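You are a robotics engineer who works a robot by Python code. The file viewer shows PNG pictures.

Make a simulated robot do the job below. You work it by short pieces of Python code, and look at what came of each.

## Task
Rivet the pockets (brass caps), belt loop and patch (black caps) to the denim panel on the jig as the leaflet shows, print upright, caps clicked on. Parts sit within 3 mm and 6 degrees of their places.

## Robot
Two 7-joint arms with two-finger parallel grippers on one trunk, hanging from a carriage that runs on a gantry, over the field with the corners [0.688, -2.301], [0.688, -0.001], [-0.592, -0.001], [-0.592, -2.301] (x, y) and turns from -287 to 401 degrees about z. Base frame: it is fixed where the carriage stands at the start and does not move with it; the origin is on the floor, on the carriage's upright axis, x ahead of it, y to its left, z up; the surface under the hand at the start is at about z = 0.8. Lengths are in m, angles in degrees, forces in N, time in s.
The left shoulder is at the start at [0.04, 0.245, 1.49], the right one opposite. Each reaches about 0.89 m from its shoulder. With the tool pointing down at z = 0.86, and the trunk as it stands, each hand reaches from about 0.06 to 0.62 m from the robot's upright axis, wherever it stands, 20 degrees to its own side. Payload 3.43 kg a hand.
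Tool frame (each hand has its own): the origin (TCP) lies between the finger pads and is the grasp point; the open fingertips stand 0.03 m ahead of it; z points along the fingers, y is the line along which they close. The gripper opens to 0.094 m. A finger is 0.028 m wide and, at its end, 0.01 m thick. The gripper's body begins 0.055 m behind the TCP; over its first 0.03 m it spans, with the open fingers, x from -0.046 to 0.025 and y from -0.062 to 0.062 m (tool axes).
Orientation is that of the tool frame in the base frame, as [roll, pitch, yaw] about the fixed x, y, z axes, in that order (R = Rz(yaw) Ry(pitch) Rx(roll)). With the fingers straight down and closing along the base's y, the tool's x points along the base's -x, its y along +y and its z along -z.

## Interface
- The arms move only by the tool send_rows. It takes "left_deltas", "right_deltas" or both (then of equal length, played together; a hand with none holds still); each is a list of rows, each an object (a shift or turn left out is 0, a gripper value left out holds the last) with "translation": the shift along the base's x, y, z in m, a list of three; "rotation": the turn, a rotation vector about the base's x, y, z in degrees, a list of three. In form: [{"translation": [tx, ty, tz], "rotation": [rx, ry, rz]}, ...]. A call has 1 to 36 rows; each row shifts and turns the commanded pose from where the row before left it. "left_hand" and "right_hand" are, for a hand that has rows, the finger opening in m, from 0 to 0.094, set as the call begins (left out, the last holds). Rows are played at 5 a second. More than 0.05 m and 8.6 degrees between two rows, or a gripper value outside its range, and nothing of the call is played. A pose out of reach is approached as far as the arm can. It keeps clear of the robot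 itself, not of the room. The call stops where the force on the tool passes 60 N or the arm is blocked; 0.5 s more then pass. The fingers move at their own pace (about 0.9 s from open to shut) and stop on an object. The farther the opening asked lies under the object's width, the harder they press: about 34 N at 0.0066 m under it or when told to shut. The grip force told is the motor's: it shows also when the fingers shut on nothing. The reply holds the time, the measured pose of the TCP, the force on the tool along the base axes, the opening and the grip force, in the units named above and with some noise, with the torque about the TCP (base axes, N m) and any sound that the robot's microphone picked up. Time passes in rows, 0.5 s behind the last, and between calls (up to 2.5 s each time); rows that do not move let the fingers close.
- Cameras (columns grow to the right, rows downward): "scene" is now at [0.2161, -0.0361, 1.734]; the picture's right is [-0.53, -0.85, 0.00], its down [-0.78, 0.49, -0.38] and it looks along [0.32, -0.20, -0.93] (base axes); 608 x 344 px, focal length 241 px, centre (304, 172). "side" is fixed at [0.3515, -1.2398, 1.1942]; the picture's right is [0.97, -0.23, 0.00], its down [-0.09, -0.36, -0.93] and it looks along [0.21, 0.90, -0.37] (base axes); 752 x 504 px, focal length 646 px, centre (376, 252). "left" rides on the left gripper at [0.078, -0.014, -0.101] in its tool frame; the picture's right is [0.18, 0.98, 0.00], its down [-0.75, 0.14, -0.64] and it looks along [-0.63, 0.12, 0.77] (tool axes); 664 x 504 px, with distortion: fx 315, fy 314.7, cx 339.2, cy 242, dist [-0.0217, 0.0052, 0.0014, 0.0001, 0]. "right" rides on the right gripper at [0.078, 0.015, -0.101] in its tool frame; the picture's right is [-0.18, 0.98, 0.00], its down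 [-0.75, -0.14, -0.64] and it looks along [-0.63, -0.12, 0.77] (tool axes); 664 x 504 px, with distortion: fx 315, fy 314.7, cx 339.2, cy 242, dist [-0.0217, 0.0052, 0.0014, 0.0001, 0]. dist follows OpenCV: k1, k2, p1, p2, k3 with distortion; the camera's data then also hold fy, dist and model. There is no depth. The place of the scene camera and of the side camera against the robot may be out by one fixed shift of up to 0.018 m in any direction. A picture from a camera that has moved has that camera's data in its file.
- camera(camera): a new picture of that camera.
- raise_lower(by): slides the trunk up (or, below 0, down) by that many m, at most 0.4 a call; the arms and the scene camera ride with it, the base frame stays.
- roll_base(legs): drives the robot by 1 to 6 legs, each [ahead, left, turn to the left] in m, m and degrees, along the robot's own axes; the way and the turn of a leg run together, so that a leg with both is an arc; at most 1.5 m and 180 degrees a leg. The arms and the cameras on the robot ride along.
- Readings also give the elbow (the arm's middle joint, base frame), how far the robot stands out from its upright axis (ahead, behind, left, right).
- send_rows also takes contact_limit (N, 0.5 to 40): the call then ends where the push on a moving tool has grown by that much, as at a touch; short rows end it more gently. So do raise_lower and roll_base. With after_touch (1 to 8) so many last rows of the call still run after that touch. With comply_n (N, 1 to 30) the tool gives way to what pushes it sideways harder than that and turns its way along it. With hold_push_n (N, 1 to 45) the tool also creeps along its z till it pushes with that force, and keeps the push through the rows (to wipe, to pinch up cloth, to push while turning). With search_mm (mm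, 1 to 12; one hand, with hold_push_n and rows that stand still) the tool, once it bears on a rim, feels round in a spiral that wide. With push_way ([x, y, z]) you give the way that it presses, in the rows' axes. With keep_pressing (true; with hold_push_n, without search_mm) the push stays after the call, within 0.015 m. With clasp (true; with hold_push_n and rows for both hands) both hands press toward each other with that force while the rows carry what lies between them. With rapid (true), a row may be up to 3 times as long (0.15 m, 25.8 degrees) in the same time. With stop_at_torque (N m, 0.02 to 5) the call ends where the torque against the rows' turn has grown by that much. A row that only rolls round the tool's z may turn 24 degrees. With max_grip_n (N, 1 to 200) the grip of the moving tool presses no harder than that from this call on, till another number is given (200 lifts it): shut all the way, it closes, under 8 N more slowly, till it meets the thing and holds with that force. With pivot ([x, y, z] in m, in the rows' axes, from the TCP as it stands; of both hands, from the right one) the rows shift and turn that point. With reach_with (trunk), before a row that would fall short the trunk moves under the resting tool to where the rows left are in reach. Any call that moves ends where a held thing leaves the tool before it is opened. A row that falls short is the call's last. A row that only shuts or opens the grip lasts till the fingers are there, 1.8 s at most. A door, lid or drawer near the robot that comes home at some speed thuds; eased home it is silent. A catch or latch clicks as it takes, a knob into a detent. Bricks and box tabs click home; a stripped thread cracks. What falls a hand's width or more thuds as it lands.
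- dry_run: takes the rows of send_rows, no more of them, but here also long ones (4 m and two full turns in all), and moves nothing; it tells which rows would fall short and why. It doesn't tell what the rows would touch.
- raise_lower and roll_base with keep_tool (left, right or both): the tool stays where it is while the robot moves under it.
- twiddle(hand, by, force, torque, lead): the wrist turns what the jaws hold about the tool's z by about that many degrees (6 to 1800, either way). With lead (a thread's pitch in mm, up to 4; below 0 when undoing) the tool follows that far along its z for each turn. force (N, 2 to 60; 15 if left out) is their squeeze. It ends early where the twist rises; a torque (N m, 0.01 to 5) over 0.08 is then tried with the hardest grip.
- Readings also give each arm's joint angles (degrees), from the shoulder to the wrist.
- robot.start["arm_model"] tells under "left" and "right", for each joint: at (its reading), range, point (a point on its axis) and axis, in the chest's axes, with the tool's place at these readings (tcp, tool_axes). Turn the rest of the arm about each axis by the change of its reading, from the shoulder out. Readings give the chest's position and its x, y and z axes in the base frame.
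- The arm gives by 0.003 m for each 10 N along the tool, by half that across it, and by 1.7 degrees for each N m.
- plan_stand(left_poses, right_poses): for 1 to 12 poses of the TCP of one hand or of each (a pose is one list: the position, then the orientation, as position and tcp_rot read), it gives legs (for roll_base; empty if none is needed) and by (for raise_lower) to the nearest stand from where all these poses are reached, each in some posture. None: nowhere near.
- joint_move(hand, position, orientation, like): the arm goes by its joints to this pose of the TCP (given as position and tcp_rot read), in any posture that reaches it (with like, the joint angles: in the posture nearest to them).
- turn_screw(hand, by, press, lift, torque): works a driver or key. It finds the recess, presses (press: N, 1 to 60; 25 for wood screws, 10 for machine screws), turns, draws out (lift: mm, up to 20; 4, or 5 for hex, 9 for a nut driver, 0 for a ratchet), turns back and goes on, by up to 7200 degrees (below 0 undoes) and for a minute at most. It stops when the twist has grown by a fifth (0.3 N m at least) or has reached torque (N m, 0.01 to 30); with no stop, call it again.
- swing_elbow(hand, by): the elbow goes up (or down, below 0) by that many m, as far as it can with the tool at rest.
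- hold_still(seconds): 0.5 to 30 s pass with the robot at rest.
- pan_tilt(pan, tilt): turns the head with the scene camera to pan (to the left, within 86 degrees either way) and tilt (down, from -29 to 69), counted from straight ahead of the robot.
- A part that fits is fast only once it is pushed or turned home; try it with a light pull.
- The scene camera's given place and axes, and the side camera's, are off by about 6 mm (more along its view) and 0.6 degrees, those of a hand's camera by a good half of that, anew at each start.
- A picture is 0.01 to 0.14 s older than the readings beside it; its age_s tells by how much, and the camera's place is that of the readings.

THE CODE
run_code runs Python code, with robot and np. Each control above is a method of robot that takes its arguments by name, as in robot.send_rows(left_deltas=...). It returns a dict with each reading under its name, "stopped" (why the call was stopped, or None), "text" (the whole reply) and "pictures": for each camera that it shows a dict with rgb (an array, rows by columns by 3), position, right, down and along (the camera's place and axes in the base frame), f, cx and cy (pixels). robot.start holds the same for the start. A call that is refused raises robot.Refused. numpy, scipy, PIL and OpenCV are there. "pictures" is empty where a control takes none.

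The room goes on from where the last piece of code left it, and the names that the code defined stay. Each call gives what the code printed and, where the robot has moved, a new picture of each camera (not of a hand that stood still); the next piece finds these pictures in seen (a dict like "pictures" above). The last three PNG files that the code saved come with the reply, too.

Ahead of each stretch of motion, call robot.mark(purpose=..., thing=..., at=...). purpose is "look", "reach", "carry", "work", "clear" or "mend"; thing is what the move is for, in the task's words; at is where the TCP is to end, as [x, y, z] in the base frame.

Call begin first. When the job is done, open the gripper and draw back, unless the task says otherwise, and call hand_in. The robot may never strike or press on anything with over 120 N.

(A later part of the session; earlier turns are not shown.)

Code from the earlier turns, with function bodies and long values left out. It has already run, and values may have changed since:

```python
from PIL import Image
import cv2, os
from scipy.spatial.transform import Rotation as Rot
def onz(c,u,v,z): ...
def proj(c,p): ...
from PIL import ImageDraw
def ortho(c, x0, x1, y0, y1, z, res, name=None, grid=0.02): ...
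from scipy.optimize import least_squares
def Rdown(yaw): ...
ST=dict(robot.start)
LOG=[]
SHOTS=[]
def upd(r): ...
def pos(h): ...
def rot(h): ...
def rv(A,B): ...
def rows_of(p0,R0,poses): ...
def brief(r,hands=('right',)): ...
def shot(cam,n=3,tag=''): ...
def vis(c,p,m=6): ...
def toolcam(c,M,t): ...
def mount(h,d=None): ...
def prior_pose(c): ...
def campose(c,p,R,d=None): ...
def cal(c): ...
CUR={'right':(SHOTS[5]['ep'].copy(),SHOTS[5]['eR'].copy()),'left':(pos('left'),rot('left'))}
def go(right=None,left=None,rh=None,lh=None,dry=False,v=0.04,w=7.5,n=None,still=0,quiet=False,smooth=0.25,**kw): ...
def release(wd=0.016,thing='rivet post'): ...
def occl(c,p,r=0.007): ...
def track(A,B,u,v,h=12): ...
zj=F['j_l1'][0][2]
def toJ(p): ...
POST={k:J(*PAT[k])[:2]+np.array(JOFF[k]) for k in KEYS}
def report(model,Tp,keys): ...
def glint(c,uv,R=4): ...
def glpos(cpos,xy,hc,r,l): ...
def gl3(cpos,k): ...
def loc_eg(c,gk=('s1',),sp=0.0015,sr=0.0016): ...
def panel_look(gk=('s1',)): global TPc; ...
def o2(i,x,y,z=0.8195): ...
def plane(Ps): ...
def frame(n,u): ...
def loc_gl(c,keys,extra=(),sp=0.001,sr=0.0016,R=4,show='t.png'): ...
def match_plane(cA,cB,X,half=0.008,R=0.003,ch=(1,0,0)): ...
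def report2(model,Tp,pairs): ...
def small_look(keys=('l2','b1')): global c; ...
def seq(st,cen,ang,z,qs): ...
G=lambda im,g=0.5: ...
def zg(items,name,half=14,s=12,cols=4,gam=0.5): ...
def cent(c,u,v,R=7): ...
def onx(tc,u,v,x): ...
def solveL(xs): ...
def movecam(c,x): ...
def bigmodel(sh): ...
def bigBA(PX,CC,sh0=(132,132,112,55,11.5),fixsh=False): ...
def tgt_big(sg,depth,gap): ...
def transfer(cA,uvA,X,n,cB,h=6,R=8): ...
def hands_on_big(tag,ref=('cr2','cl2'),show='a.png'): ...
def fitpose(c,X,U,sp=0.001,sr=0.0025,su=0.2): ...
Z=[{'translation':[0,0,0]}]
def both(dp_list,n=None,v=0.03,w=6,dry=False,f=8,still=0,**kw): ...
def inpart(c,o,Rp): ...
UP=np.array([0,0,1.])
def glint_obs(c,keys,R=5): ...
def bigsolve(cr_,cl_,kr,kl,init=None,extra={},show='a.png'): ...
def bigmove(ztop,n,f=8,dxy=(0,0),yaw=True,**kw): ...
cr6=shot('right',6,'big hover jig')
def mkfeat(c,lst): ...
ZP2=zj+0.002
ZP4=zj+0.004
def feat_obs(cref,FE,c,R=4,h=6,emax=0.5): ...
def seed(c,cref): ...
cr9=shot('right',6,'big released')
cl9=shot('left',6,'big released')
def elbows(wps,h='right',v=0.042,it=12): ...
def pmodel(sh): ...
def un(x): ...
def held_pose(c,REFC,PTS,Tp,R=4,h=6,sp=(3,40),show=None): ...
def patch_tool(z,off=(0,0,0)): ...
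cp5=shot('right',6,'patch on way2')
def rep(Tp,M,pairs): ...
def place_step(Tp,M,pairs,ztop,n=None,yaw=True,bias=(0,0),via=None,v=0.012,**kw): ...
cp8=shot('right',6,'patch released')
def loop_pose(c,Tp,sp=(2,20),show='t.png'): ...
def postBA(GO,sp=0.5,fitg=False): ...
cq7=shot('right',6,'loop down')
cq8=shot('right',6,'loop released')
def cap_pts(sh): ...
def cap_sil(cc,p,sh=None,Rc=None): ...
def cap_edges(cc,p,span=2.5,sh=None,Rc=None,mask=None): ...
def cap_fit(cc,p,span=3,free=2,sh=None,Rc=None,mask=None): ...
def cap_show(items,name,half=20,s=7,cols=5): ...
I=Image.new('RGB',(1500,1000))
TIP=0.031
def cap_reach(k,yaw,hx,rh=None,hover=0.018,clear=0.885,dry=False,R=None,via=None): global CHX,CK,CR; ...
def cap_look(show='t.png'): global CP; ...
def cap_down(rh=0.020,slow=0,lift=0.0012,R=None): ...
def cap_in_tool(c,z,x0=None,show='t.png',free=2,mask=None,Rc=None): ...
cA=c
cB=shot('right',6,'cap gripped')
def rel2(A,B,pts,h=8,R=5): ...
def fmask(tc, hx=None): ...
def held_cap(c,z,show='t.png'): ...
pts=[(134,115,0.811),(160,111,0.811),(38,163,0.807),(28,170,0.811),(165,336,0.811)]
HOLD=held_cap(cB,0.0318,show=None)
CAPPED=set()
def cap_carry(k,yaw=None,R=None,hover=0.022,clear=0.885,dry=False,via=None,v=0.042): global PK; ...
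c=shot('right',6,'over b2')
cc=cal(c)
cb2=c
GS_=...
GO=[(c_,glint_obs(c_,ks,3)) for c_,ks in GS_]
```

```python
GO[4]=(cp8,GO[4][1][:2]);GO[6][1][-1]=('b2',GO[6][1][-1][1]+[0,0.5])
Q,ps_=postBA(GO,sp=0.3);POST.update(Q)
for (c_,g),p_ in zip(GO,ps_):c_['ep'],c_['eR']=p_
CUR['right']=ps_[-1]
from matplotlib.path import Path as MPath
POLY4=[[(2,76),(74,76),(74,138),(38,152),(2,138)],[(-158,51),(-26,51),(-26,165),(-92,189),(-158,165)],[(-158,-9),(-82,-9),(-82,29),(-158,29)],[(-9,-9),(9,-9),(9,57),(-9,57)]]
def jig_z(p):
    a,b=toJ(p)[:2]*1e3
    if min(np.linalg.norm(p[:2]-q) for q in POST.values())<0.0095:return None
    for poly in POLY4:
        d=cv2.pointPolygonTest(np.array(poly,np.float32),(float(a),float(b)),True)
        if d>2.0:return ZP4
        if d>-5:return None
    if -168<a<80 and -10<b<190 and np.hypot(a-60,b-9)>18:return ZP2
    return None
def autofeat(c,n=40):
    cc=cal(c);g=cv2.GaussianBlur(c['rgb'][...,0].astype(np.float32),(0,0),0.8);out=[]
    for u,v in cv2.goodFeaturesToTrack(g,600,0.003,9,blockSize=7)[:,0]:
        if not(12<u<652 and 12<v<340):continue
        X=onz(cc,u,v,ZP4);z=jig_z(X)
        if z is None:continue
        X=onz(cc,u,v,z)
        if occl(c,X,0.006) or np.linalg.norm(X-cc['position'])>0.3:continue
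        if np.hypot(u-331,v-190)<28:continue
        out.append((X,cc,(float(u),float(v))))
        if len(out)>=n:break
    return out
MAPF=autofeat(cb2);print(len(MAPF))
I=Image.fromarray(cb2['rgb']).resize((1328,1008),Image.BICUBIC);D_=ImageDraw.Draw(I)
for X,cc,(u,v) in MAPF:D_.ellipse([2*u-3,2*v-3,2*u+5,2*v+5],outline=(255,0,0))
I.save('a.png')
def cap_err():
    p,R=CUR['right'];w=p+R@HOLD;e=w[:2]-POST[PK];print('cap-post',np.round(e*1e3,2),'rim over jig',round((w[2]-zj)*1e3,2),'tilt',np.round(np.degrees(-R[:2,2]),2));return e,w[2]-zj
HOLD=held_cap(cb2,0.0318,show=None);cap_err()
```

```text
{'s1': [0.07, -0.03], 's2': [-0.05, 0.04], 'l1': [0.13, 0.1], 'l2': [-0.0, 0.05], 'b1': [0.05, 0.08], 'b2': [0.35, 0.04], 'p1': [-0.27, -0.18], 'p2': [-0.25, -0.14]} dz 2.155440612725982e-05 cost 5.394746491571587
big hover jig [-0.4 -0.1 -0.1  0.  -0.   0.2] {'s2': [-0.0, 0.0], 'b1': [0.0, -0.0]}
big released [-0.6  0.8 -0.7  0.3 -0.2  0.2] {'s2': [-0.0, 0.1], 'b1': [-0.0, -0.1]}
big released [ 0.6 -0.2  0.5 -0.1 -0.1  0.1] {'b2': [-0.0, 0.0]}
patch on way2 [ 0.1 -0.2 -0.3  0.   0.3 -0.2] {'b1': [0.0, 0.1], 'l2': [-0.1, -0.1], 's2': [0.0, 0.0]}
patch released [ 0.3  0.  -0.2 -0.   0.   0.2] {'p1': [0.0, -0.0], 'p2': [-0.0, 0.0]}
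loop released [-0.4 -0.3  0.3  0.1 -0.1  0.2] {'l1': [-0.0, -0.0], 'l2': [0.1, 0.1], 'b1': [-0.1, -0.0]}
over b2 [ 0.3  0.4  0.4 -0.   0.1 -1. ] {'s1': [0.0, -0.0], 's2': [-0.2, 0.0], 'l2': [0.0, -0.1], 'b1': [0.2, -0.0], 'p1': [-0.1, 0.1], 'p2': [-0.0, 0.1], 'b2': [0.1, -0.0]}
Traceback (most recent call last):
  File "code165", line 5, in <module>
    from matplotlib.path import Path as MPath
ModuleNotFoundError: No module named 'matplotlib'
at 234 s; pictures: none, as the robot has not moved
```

```python
POLY4=[[(2,76),(74,76),(74,138),(38,152),(2,138)],[(-158,51),(-26,51),(-26,165),(-92,189),(-158,165)],[(-158,-9),(-82,-9),(-82,29),(-158,29)],[(-9,-9),(9,-9),(9,57),(-9,57)]]
def jig_z(p):
    a,b=toJ(p)[:2]*1e3
    if min(np.linalg.norm(p[:2]-q) for q in POST.values())<0.0095:return None
    for poly in POLY4:
        d=cv2.pointPolygonTest(np.array(poly,np.float32),(float(a),float(b)),True)
        if d>2.0:return ZP4
        if d>-5:return None
    if -168<a<80 and -10<b<190 and np.hypot(a-60,b-9)>18:return ZP2
    return None
def autofeat(c,n=40):
    cc=cal(c);g=cv2.GaussianBlur(c['rgb'][...,0].astype(np.float32),(0,0),0.8);out=[]
    for u,v in cv2.goodFeaturesToTrack(g,600,0.003,9,blockSize=7)[:,0]:
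        if not(12<u<652 and 12<v<340):continue
        X=onz(cc,u,v,ZP4);z=jig_z(X)
        if z is None:continue
        X=onz(cc,u,v,z)
        if occl(c,X,0.006) or np.linalg.norm(X-cc['position'])>0.3:continue
        if np.hypot(u-331,v-190)<28:continue
        out.append((X,cc,(float(u),float(v))))
        if len(out)>=n:break
    return out
MAPF=autofeat(cb2);print(len(MAPF))
I=Image.fromarray(cb2['rgb']).resize((1328,1008),Image.BICUBIC);D_=ImageDraw.Draw(I)
for X,cc,(u,v) in MAPF:D_.ellipse([2*u-3,2*v-3,2*u+5,2*v+5],outline=(255,0,0))
I.save('a.png')
def cap_err():
    p,R=CUR['right'];w=p+R@HOLD;e=w[:2]-POST[PK];print('cap-post',np.round(e*1e3,2),'rim over jig',round((w[2]-zj)*1e3,2),'tilt',np.round(np.degrees(-R[:2,2]),2));return e,w[2]-zj
HOLD=held_cap(cb2,0.0318,show=None);cap_err()
```

```text
40
held cap [ 5.01  0.   31.8 ] [-0.5, 0.5, 0.3, 0.5, 0.5, 0.4, 0.4, 0.4, 0.4, 0.6, 0.3, 0.1, 0.3, 0.3, 0.4, 0.1, 0.2, 0.0, 0.3, 0.3]
cap-post [-0.9  -1.18] rim over jig 21.41 tilt [ 0.02 -0.13]
at 234 s; pictures: a.png
```

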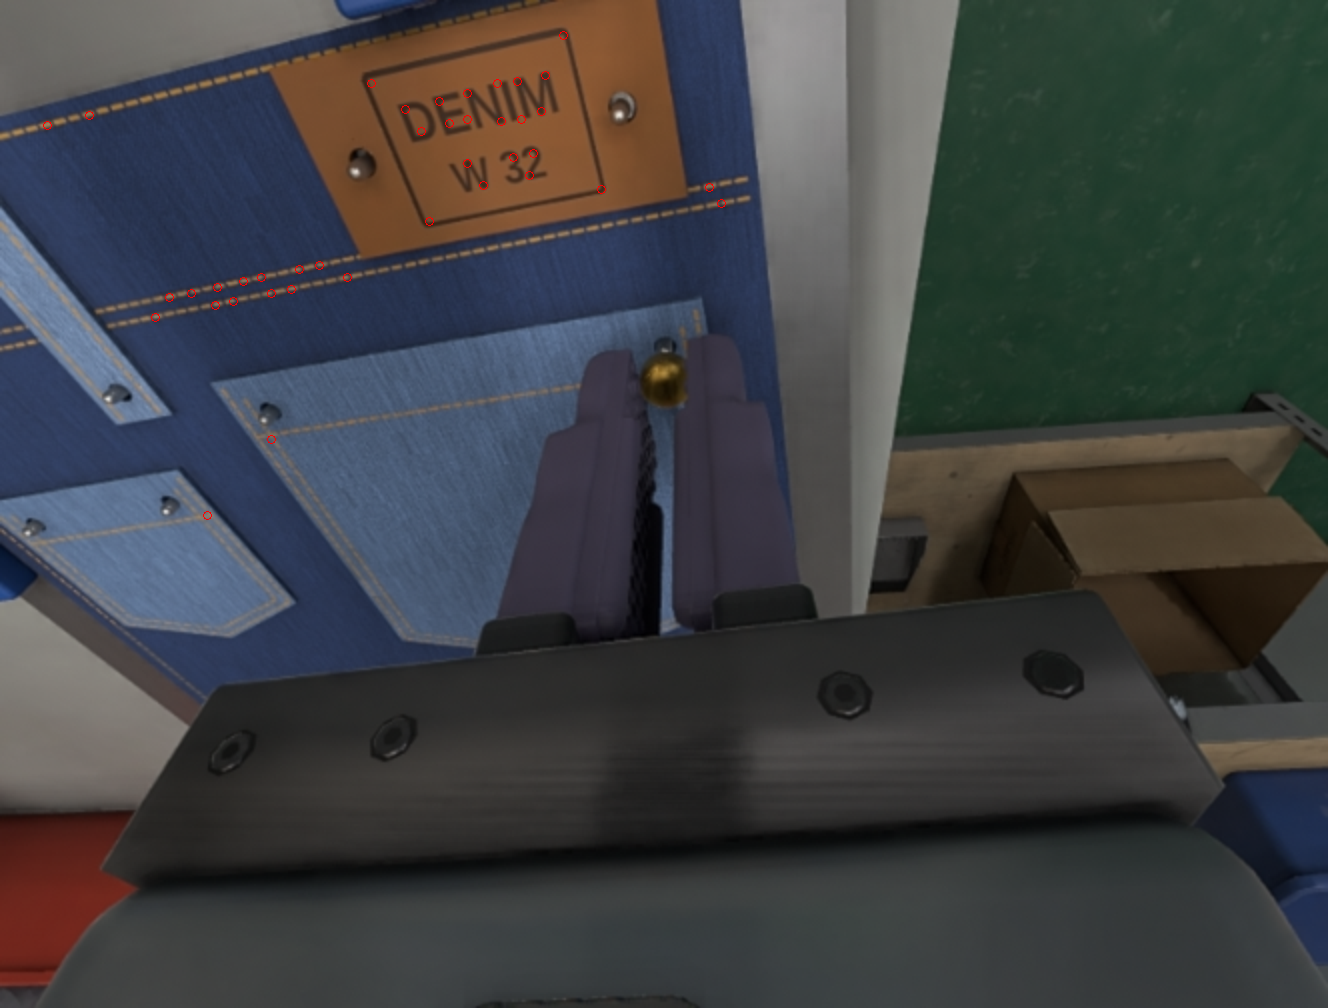

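```python
HOLD[0]=0.00485
def autofeat(c,n=36):
    cc=cal(c);g=cv2.GaussianBlur(c['rgb'][...,0].astype(np.float32),(0,0),0.8);out=[]
    for u,v in cv2.goodFeaturesToTrack(g,900,0.001,7,blockSize=7)[:,0]:
        if not(12<u<652 and 12<v<340) or np.hypot(u-331,v-190)<28:continue
        if any(np.hypot(u-o[2][0],v-o[2][1])<22 for o in out):continue
        X=onz(cc,u,v,ZP4);z=jig_z(X)
        if z is None:continue
        X=onz(cc,u,v,z)
        if occl(c,X,0.006) or np.linalg.norm(X-cc['position'])>0.3:continue
        if any(np.linalg.norm(proj(cc,np.r_[POST[k],zj+0.008])[0]-[u,v])<26 for k in CAPPED):continue
        out.append((X,cc,(float(u),float(v))))
        if len(out)>=n:break
    return out
MAPF=autofeat(cb2)
def loc_jig(c,ref=None,held=True,show=None,nmax=26,R0_=4):
    p0,R0=prior_pose(c)
    if ref is not None:seed(c,ref)
    else:c['ep'],c['eR']=p0,R0
    tc=toolcam(c,*mount('right'));hc=proj(tc,HOLD-[0,0,0.003])[0]
    def solve(Gs,Fs):
        def f(x):
            k=campose(c,p0+x[:3]*1e-3,Rot.from_rotvec(x[3:]*1e-3).as_matrix()@R0)
            return np.concatenate([x[:3]/1.0,x[3:]/1.8]+[(proj(k,gl3(k['position'],kk))[0]-uv)/0.2 for kk,uv in Gs]+([(proj(k,np.array([a for a,b in Fs]))-np.array([b for a,b in Fs])).ravel()/0.25] if Fs else []))
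        x0=np.r_[(c['ep']-p0)*1e3,np.radians(rv(R0,c['eR']))*1e3]+0.01
        s=least_squares(f,x0,loss='cauchy',f_scale=2);c['ep']=p0+s.x[:3]*1e-3;c['eR']=Rot.from_rotvec(s.x[3:]*1e-3).as_matrix()@R0;return s
    def gl(R):
        cc=cal(c);out=[]
        for k in POST:
            X=gl3(cc['position'],k)
            if k in CAPPED or (X-cc['position'])@cc['along']<0.03 or np.linalg.norm(X[:2]-cc['position'][:2])>0.26 or not vis(cc,X,R+4) or occl(c,X,0.0015):continue
            uv=proj(cc,X)[0]
            if held and np.linalg.norm(uv-hc)<15.8:continue
            q,val=glint(c,uv,R);out.append((k,q))
        return out
    def ft(R):
        cc=cal(c);cand=[m for m in MAPF if (m[0]-cc['position'])@cc['along']>0.03 and np.linalg.norm(m[0]-cc['position'])<0.28 and vis(cc,m[0],12) and not(held and np.linalg.norm(proj(cc,m[0])[0]-hc)<26)]
        cand.sort(key=lambda m:np.linalg.norm(m[1]['position']-cc['position'])+0.1*np.linalg.norm(m[1]['along']-cc['along']));out=[]
        for X,cA,uv in cand:
            if occl(c,X,0.005):continue
            q,e=transfer(cA,uv,X,UP,cc,h=6,R=R)
            if e<0.45:out.append((X,q))
            if len(out)>=nmax:break
        return out
    Gs=gl(R0_);Fs=ft(3) if len(Gs)<3 else [];solve(Gs,Fs);Gs=gl(2);Fs=ft(1);s=solve(Gs,Fs);cc=cal(c)
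    e=np.array([np.linalg.norm(proj(cc,X)[0]-q) for X,q in Fs])
    print('loc',np.round(s.x,1),{k:np.round(proj(cc,gl3(cc['position'],k))[0]-q,1).tolist() for k,q in Gs},'feat',len(Fs),'med',round(float(np.median(e)),2) if len(e) else None,'bad',int((e>0.8).sum()))
    CUR['right']=(c['ep'].copy(),c['eR'].copy())
    if show:zg([(c['rgb'],*q) for k,q in Gs],show,half=9,s=11,cols=7)
def cap_lower(z,n=5,ref=None,gain=1.0):
    e,z0=cap_err();go(right=[(CUR['right'][0]+np.r_[-gain*e,z-z0],None)],n=n)
    c=shot('right',5,'low over '+PK);loc_jig(c,ref);cap_err();return c
c2_=cap_lower(0.0118,ref=cb2)
```

```text
cap-post [-0.91 -1.02] rim over jig 21.41 tilt [ 0.02 -0.13]
right t 235.5 p [0.4159, -0.0523, 0.8554] rot [180.0, 0.2, -84.7] F [0.7, -0.1, 0.7] w 0.011 g 19.8 q [28.6, 2.1, -87.1, 73.1, -61.2, -56.9, 64.0]
   read-cmd [ 0.6 -0.1  0.4] [ 0.07 -0.    0.09] elbow [0.4779, -0.3415, 1.189]
loc [-0.5  0.5  0.6 -0.7 -0.  -0.9] {'s2': [0.1, 0.0], 'l2': [0.0, 0.2], 'b1': [0.1, -0.2], 'p1': [0.3, 0.1], 'p2': [-0.1, 0.2]} feat 26 med 0.08 bad 0
cap-post [0.91 0.68] rim over jig 13.09 tilt [ 0.01 -0.11]
at 236 s; pictures: scene, right, side
```

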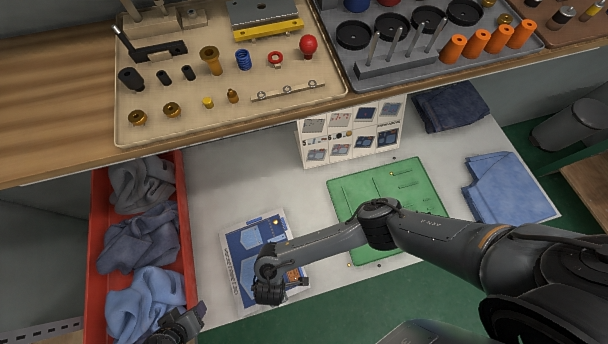

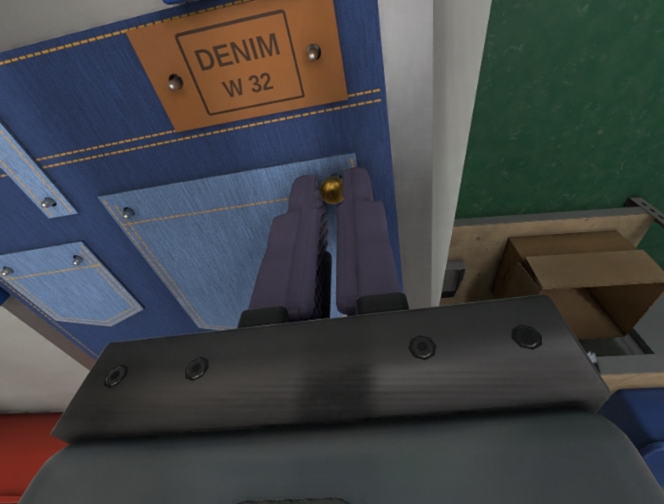

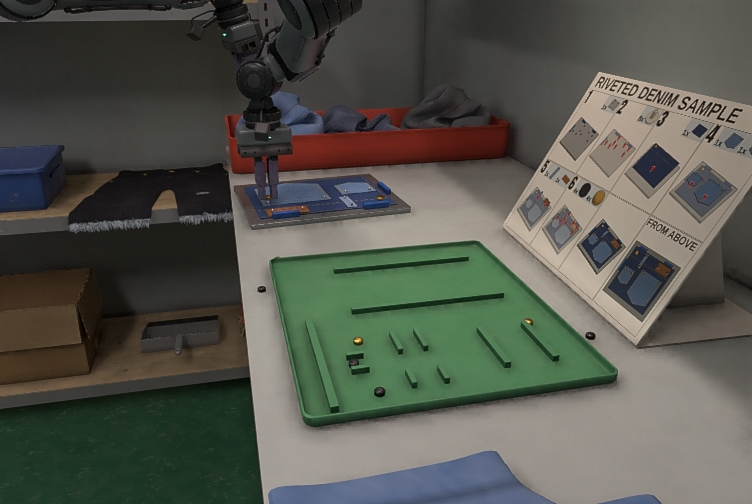

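```python
def cap_seat(ref,gain=0.7,lim=3.0,zend=0.0025):
    e,z0=cap_err();d=np.r_[-gain*e,0];rows=[{'translation':[float(d[0]),float(d[1]),-0.0014]}];z=z0-0.0014
    while z>zend: rows.append({'translation':[0,0,-0.0011]});z-=0.0011
    robot.mark(purpose='work',thing=('brass' if CK[0]=='B' else 'black')+' cap',at=[float(x) for x in np.r_[POST[PK],zj+0.004]-CUR['right'][1]@HOLD])
    r=upd(robot.send_rows(right_deltas=rows,contact_limit=lim));brief(r);print(len(rows),'rows',r['right_wrist_torque'])
    c=shot('right',5,'seat '+PK);loc_jig(c,ref);cap_err();print(np.round(held_cap(c,HOLD[2],show='t.png')*1e3,2));return c
c3_=cap_seat(c2_)
print(LOG[-1]['text'][-900:])
```

```text
cap-post [0.91 0.68] rim over jig 13.09 tilt [ 0.01 -0.11]
right t 238.0 p [0.4151, -0.0513, 0.8467] rot [180.0, 0.2, -84.7] F [0.2, -1.3, -1.1] w 0.011 g 20.0 q [28.5, 1.7, -88.2, 71.4, -58.6, -55.9, 62.3]
STOPPED stopped in row 10 (right hand): the force on the tool changed by as much as was asked; the commanded pose now lies on the row's line, as far along as the tool got
  > heard: snap
10 rows [0.03, 0.0, 0.01]
loc [-0.2  0.1 -0.4 -0.7  0.1 -1.4] {'s2': [-0.2, -0.0], 'l2': [-0.0, 0.0], 'b1': [0.2, -0.2], 'p1': [0.2, 0.2], 'p2': [-0.1, 0.3]} feat 26 med 0.09 bad 0
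cap-post [0.35 0.8 ] rim over jig 4.05 tilt [ 0.01 -0.13]
held cap [ 4.79  0.   31.8 ] [-0.2, -0.4, -0.6, -0.5, -0.6, -0.5, -0.3, -0.4, -0.7, -0.6, -0.3, -0.3, -0.2, -0.3, -0.2, -0.5, -0.4, -0.5, -0.4, -0.0]
[ 4.79  0.   31.8 ]
-9.3, 6.0, 133.8, 10.9, -83.4, -22.0]
left_elbow: [0.0458, -0.0291, 1.1934]
right_position: [0.4151, -0.0513, 0.8467]
right_tcp_rot: [180.0, 0.2, -84.7]
right_wrist_force: [0.2, -1.3, -1.1]
right_wrist_torque: [0.03, 0.0, 0.01]
right_gripper_width: 0.011
right_grasp_force: 20.0
right_joint angles: [28.5, 1.7, -88.2, 71.4, -58.6, -55.9, 62.3]
right_elbow: [0.4791, -0.3397, 1.1885]
right joints allow a turn about the tool's z of: [240.0, -280.0]
trunk travel left (down, up): [-0.64, 0.141]
robot x, y, heading: [0.2223, -0.18, 15.7]
stands out: [0.337, 0.197, 0.325, 0.308]
chest position: [0.2207, -0.1803, 1.4868]
chest axes: [[0.9619, 0.2734, 0.0], [-0.2734, 0.9619, 0.0], [0.0, 0.0, 1.0]]
head pan, tilt: [-32.3, 67.7]
heard: snap
stopped in row 10 (right hand): the force on the tool changed by as much as was asked; the commanded pose now lies on the row's line, as far along as the tool got
at 238 s; pictures: scene, right, side, t.png
```

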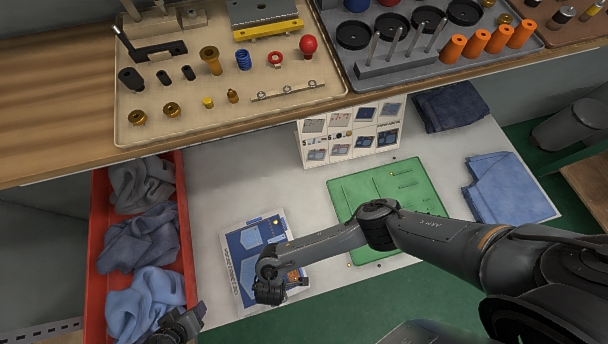

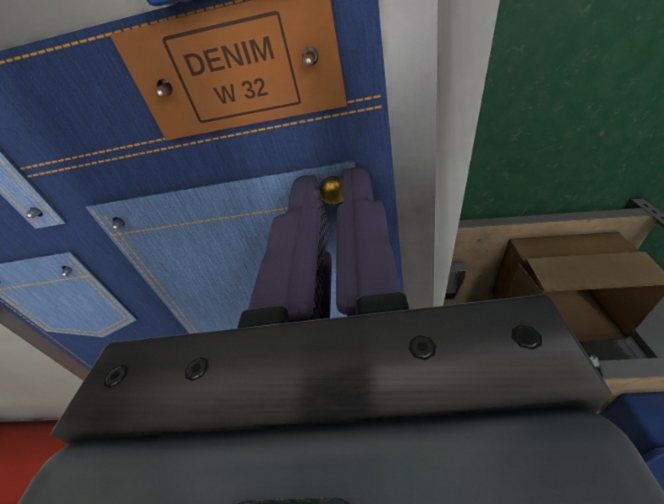

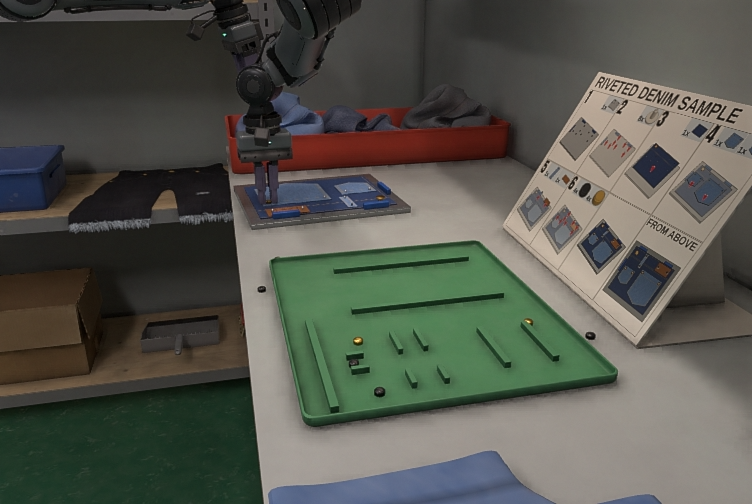

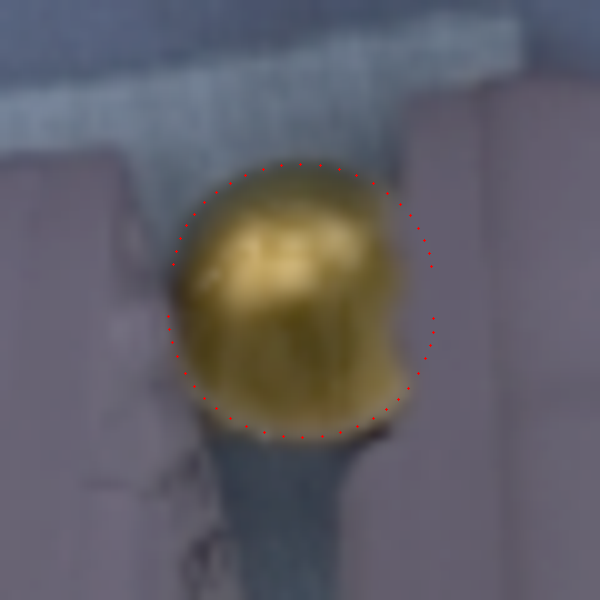

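```python
r=upd(robot.send_rows(right_deltas=[{'translation':[0,0,0.0007]},{'translation':[0,0,0.0006]}]+Z*3,contact_limit=4));brief(r);print(r.get('right_mean force'))
c4_=shot('right',6,'pull b2')
for nm,(u,v) in {'pocket corner':(352,165),'pocket hem':(280,211),'pocket far':(120,230),'waist end':(376,101),'patch':(230,62),'patch2':(296,100),'small':(70,278),'jig edge':(436,60),'box':(540,258)}.items(): print(nm,np.round(track(c3_,c4_,u,v,h=7)[0],2))
loc_jig(c4_,c3_);cap_err()
```

```text
right t 239.2 p [0.4151, -0.0525, 0.8471] rot [180.0, 0.2, -84.7] F [-0.1, 0.5, -0.3] w 0.011 g 19.4 q [28.5, 1.9, -88.1, 71.8, -58.7, -56.0, 62.4]
[0.35, 0.24, -0.06]
pocket corner [-0.28  0.1 ]
pocket hem [-0.13  0.23]
pocket far [0.87 0.25]
waist end [-0.63  1.28]
patch [0.37 1.72]
patch2 [-0.06  1.31]
small [ 0.84 -0.09]
jig edge [-1.07  1.49]
box [-0.46 -0.04]
loc [ 0.5  0.7  0.1 -0.6  0.2 -1.2] {'s2': [0.1, 0.0], 'l2': [-0.1, -0.2], 'b1': [0.2, -0.2], 'p1': [0.2, -0.0], 'p2': [0.0, 0.0]} feat 26 med 0.11 bad 0
cap-post [0.11 0.13] rim over jig 4.66 tilt [-0.01 -0.16]
at 239 s; pictures: scene, side
```

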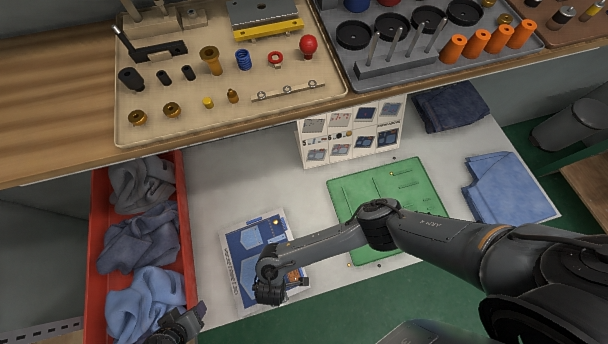

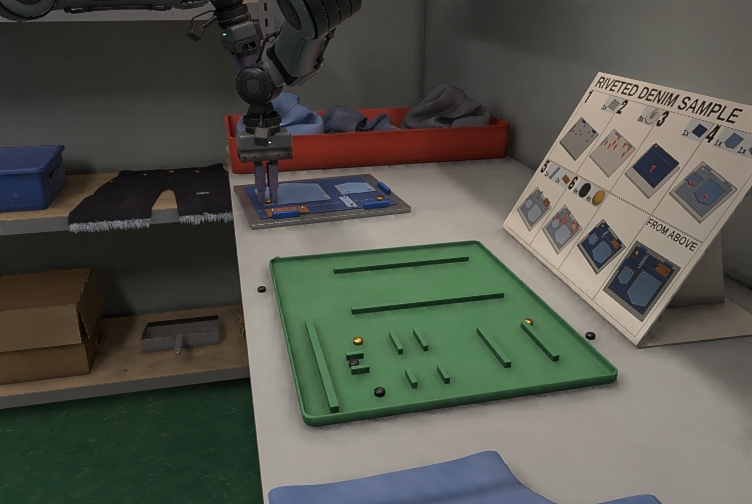

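```python
r=upd(robot.send_rows(right_deltas=[{'translation':[0,0,0.0009]}]+Z*3,contact_limit=4));brief(r);print(r.get('right_mean force'))
c5_=shot('right',8,'pull b2 2')
for nm,(u,v) in {'pocket corner':(352,165),'pocket hem':(280,211),'pocket far':(120,230),'waist end':(376,101),'patch':(230,62),'patch2':(296,100),'small':(70,278),'stop':(150,5),'box':(540,258)}.items(): print(nm,np.round(track(c4_,c5_,u,v,h=7)[0],2))
loc_jig(c5_,c4_);cap_err()
cs_=shot('side',12,'pull');cs0=[s for s in SHOTS if s['tag']=='caps'][0]
I=Image.new('RGB',(1400,1000));I.paste(Image.fromarray(G(cs0['rgb'],0.7)).crop((230,180,330,230)).resize((1000,500),Image.BICUBIC),(0,0));I.paste(Image.fromarray(G(cs_['rgb'],0.7)).crop((230,180,330,230)).resize((1000,500),Image.BICUBIC),(0,500));I.save('a.png')
for nm,(u,v) in {'panel corner':(262,217),'patch':(285,208),'pocket':(300,200),'stop':(286,215),'jig corner':(252,227)}.items(): print(nm,np.round(track(cs0,cs_,u,v,h=4)[0],2))
```

```text
right t 240.2 p [0.414, -0.052, 0.848] rot [180.0, 0.2, -84.7] F [0.0, -0.5, -1.3] w 0.011 g 19.8 q [28.5, 2.0, -87.9, 72.0, -59.1, -56.2, 62.6]
[0.16, 0.25, -0.67]
pocket corner [-0.11 -0.  ]
pocket hem [ 0.02 -0.08]
pocket far [ 1.29 -1.48]
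waist end [0.04 0.16]
patch [0.07 0.04]
patch2 [-0.08  0.06]
small [ 1.49 -1.55]
stop [2. 0.]
box [-0.51 -0.15]
loc [ 0.4  0.  -0.7  0.2 -4.7 -0.5] {'s2': [-0.5, 0.4], 'l2': [-0.9, 0.4], 'b1': [-0.5, 0.5], 'p1': [-1.1, 0.7], 'p2': [-0.2, 0.9]} feat 26 med 0.13 bad 0
cap-post [0.06 0.08] rim over jig 4.8 tilt [-0.3  -0.18]
panel corner [ 0.23 -0.89]
patch [-7.11  0.41]
pocket [-5.81  0.07]
stop [-0.14  0.01]
jig corner [-0.03 -0.  ]
at 240 s; pictures: scene, side, a.png
```

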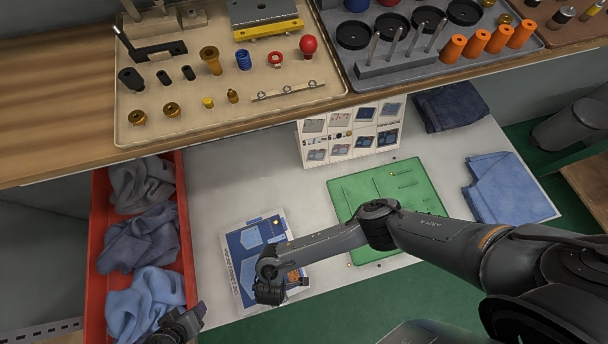

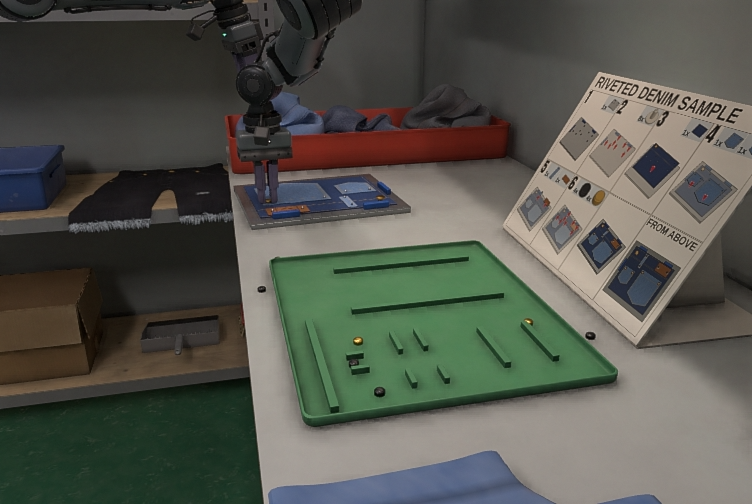

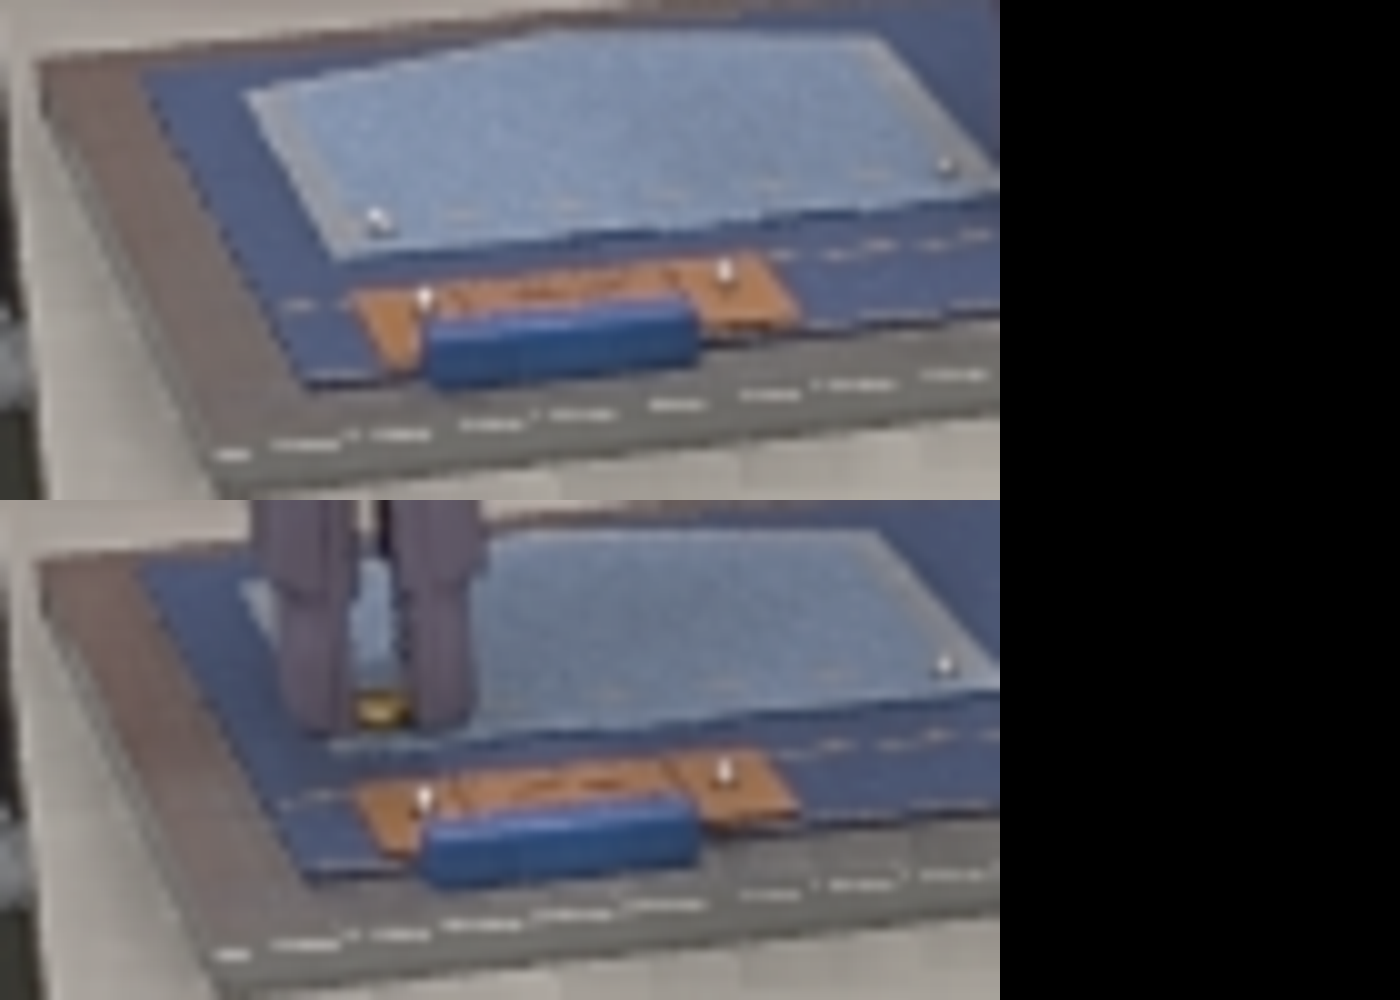

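```python
r=upd(robot.send_rows(right_deltas=[{'translation':[0,0,-0.001]}]*4,contact_limit=3));brief(r)
release(0.020,'brass cap');CAPPED.add('b2')
c6_=shot('right',6,'b2 done');loc_jig(c6_,c3_);cap_err()
cs_=shot('side',12,'b2 done')
for nm,(u,v) in {'panel corner':(262,217),'stop':(286,215),'jig corner':(252,227)}.items(): print(nm,np.round(track(cs0,cs_,u,v,h=4)[0],2))
cc=cal(c6_);p,e,_=cap_fit(cc,np.r_[POST['b2'],ZP4]);print(np.round((p[:2]-POST['b2'])*1e3,2),e);cap_show([(cc,p,'b2')],'a.png',half=30,s=10)
```

```text
right t 241.2 p [0.4137, -0.0525, 0.8469] rot [180.0, 0.3, -84.7] F [-0.3, 0.7, 2.4] w 0.011 g 20.7 q [28.5, 1.9, -88.3, 71.6, -58.3, -55.9, 62.2]
open 0.0199 None
loc [ 1.   0.1 -0.2 -0.8 -0.1 -0.6] {'s2': [-0.0, -0.2], 'l2': [-0.1, -0.1], 'b1': [0.3, -0.3], 'p1': [0.2, 0.0], 'p2': [-0.1, 0.1]} feat 26 med 0.17 bad 0
cap-post [ 0.91 -0.31] rim over jig 3.17 tilt [-0.01 -0.21]
panel corner [ 0.01 -0.01]
stop [-0.06 -0.03]
jig corner [-0.03  0.  ]
[-0.2   0.44] 0.26225469878152385
at 242 s; pictures: scene, right, side, a.png
```

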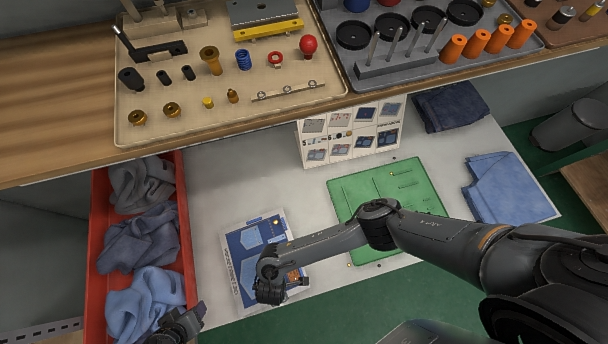

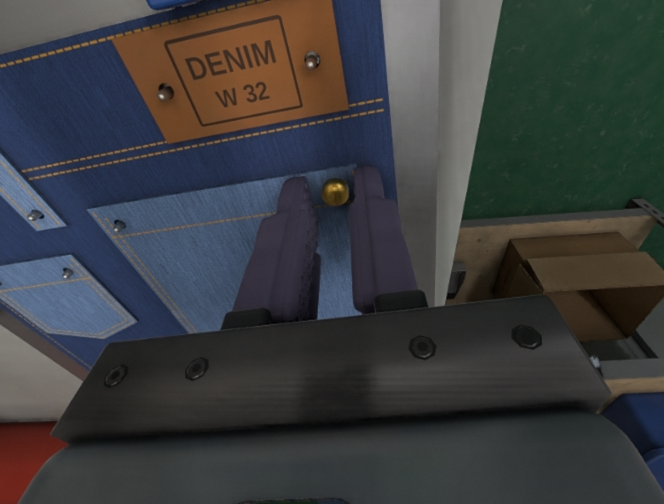

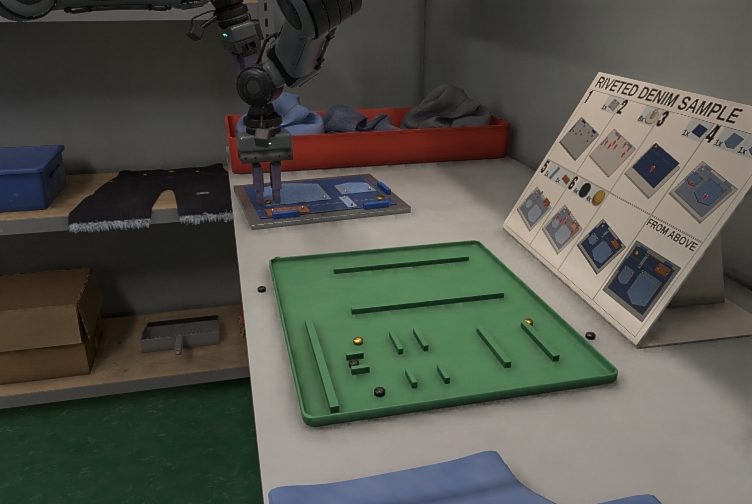

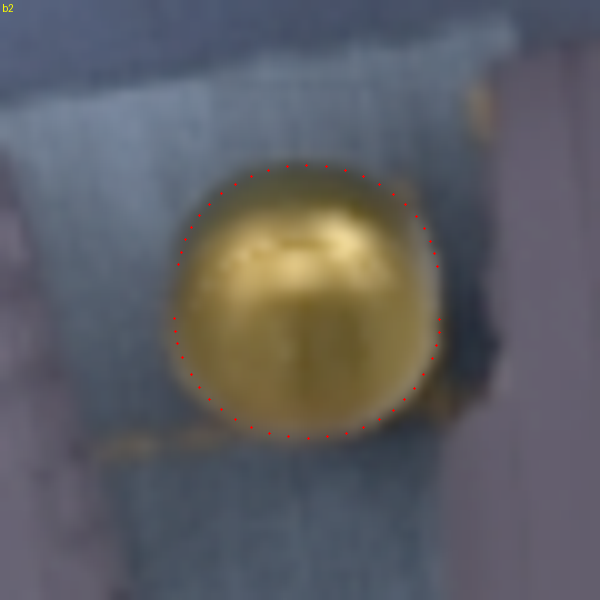

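```python
c=cap_reach('B1',95,0.008)
ortho(cal(c),0.37,0.45,-0.35,-0.27,0.811,0.0001,'a.png',0.01);
```

```text
right t 244.4 p [0.4059, -0.3011, 0.8498] rot [-179.9, 0.2, -85.3] F [-1.0, -0.3, 0.4] w 0.0198 g 0.0 q [26.2, 42.8, -99.5, 105.7, -35.0, -54.6, 48.4]
   read-cmd [-0.4 -0.6  0. ] [ 0.21 -0.08 -0.3 ] elbow [0.4938, -0.5714, 1.2418]
B1 [ 0.4091 -0.3072  0.7998] vs map [2.1 1.3 0. ] fit 0.12 in tool [ 5.94 -2.64 49.62]
at 244 s; pictures: scene, right, side, t.png, a.png
```

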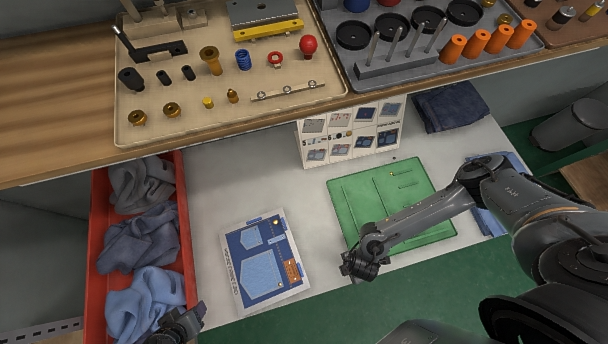

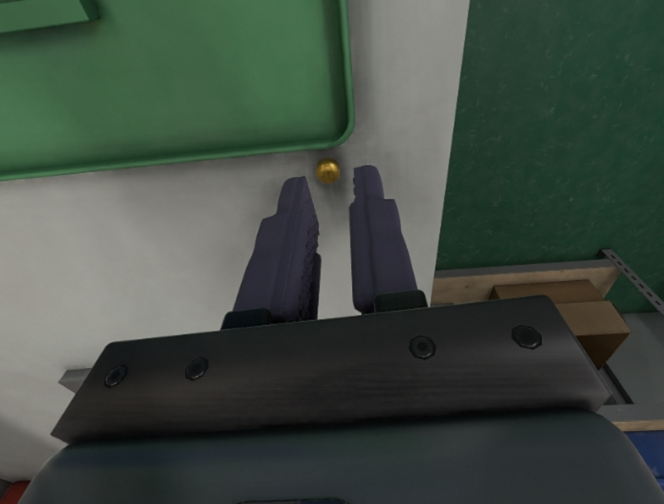

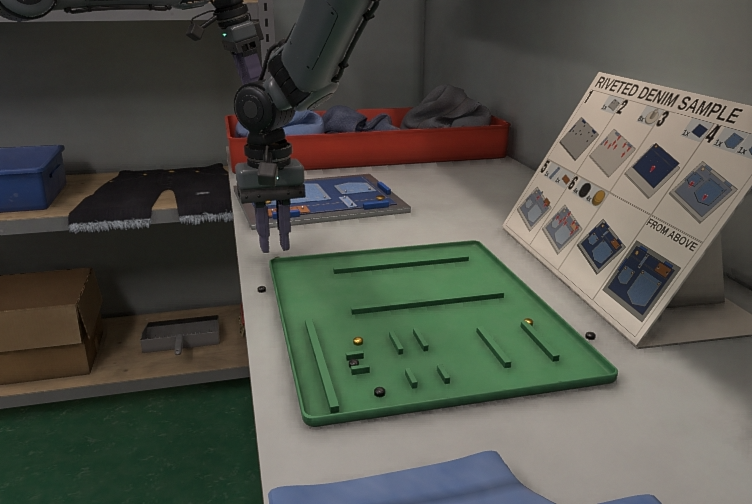

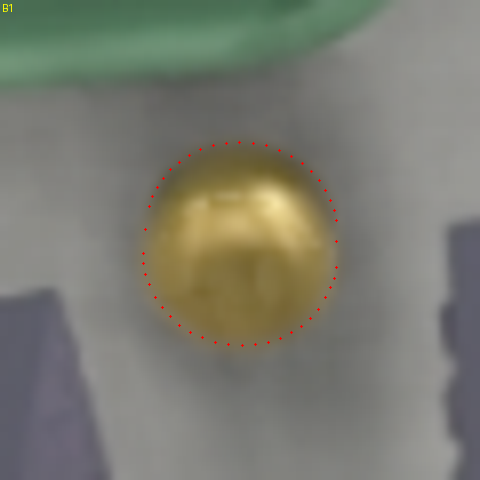

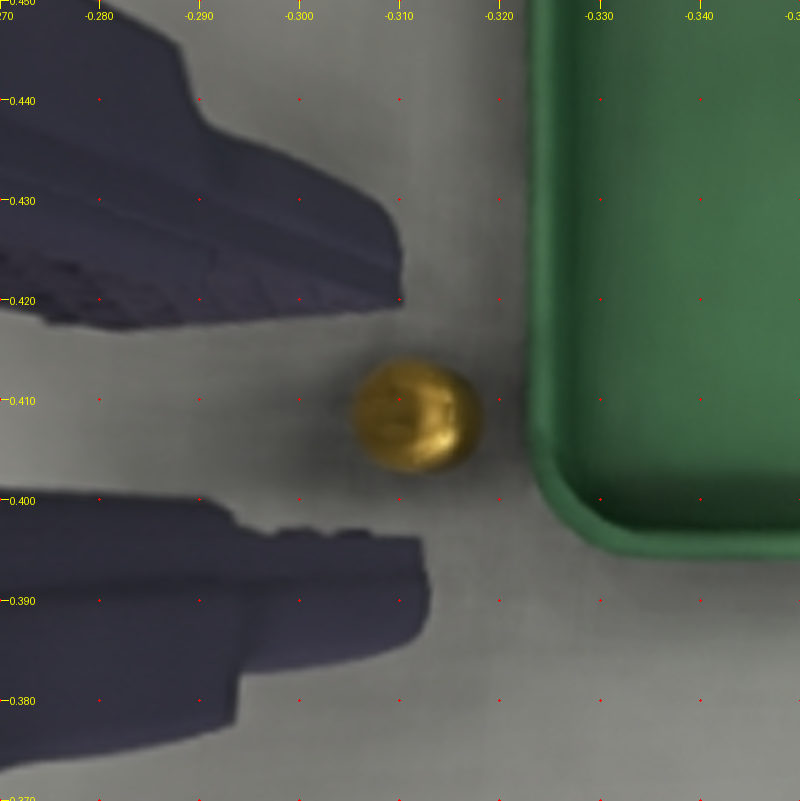

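```python
def cap_down(rh=0.020,slow=0):
    p0,R0=CUR['right'];T=CP-R0@[CHX,0,TIP];dz=p0[2]-T[2]
    zs=[dz-0.001*(i+1) for i in range(slow)];z=zs[-1] if zs else dz
    while z>0.0075: z-=0.0042;zs.append(z)
    zs+=[q for q in(0.0045,0.0026,0.0012,0.0001,-0.001,-0.002,-0.003,-0.004) if q<zs[-1]-0.0008]
    m=max(2,slow);P_=[np.r_[(p0+(T-p0)*min(1,(i+1)/m))[:2],T[2]+z] for i,z in enumerate(zs)]
    rows=rows_of(p0,R0,[(p,R0) for p in P_])
    r=upd(robot.send_rows(right_deltas=rows,right_hand=rh,contact_limit=2.5));brief(r);CUR['right']=(pos('right'),rot('right'));print(len(rows),'rows; read-T',np.round((pos('right')-T)*1e3,1))
    c=shot('right',5,'at '+CK);return c,cap_in_tool(c,TIP,show=None),pos('right')[2]-T[2]
def corners(c,n=14):
    cc=cal(c);g=cv2.GaussianBlur(c['rgb'].astype(np.float32).mean(2),(0,0),0.8);E=cv2.cornerMinEigenVal(g,7);out=[]
    for u,v in cv2.goodFeaturesToTrack(g,300,0.0005,12,blockSize=7)[:,0]:
        if not(16<u<648 and 16<v<330) or np.hypot(u-331,v-190)<40 or E[int(v),int(u)]<1.0:continue
        X=onz(cc,u,v,0.807)
        if not(0.36<X[0]<0.80) or occl(c,X,0.008) or np.linalg.norm(X-cc['position'])>0.3:continue
        out.append((float(u),float(v),0.807))
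        if len(out)>=n:break
    return out
def cap_close(cA,rise=0.0015,f=22):
    global HOLD
    r=upd(robot.send_rows(right_deltas=[{'translation':[0,0,rise]}]+Z*3,right_hand=0.0,max_grip_n=f));brief(r)
    cB=shot('right',6,'gripped '+CK);pts=corners(cA)
    try: dz=rel2(cA,cB,pts)[2] if len(pts)>=3 else None
    except Exception as e: dz=None
    if dz is None or not(0.0002<dz<0.0025): print('rise assumed',len(pts),dz);dz=0.001;CUR['right']=prior_pose(cB)
    HOLD=held_cap(cB,TIP+dz+0.0001);return cB
CHX=0.005
cA,h_,dz=cap_down()
if abs(dz)<0.0025 and abs(h_[1])<0.003 and ST['stopped']: cB=cap_close(cA)
```

```text
right t 246.9 p [0.4073, -0.3012, 0.8298] rot [-179.9, 0.2, -85.3] F [-0.7, 0.3, 1.1] w 0.0198 g 0.1 q [25.9, 41.3, -100.4, 101.7, -31.9, -52.7, 45.8]
STOPPED stopped in row 10 (right hand): the force on the tool changed by as much as was asked; the commanded pose now lies on the row's line, as far along as the tool got
11 rows; read-T [-1.3  1.2 -1. ]
cap in tool [ 5.84 -0.36 31.  ] 0.23
right t 248.2 p [0.4075, -0.3005, 0.8311] rot [-180.0, 0.2, -85.3] F [-0.1, 0.1, 0.0] w 0.0108 g 18.0 q [25.9, 41.4, -100.3, 101.9, -32.1, -52.8, 45.9]
moved [-0.06  0.14  0.6 ] n 13 rms 2.54 sd [0.04 0.09 0.17]
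held cap [ 5.76  0.   31.7 ] [-0.3, -0.4, -0.3, -0.3, -0.3, -0.2, -0.1, -0.2, -0.3, -0.4, -0.5, -0.6, -0.5, -0.2, -0.1, -0.1, -0.5, -0.5, -0.4, -0.3]
at 248 s; pictures: scene, right, side, t.png
```

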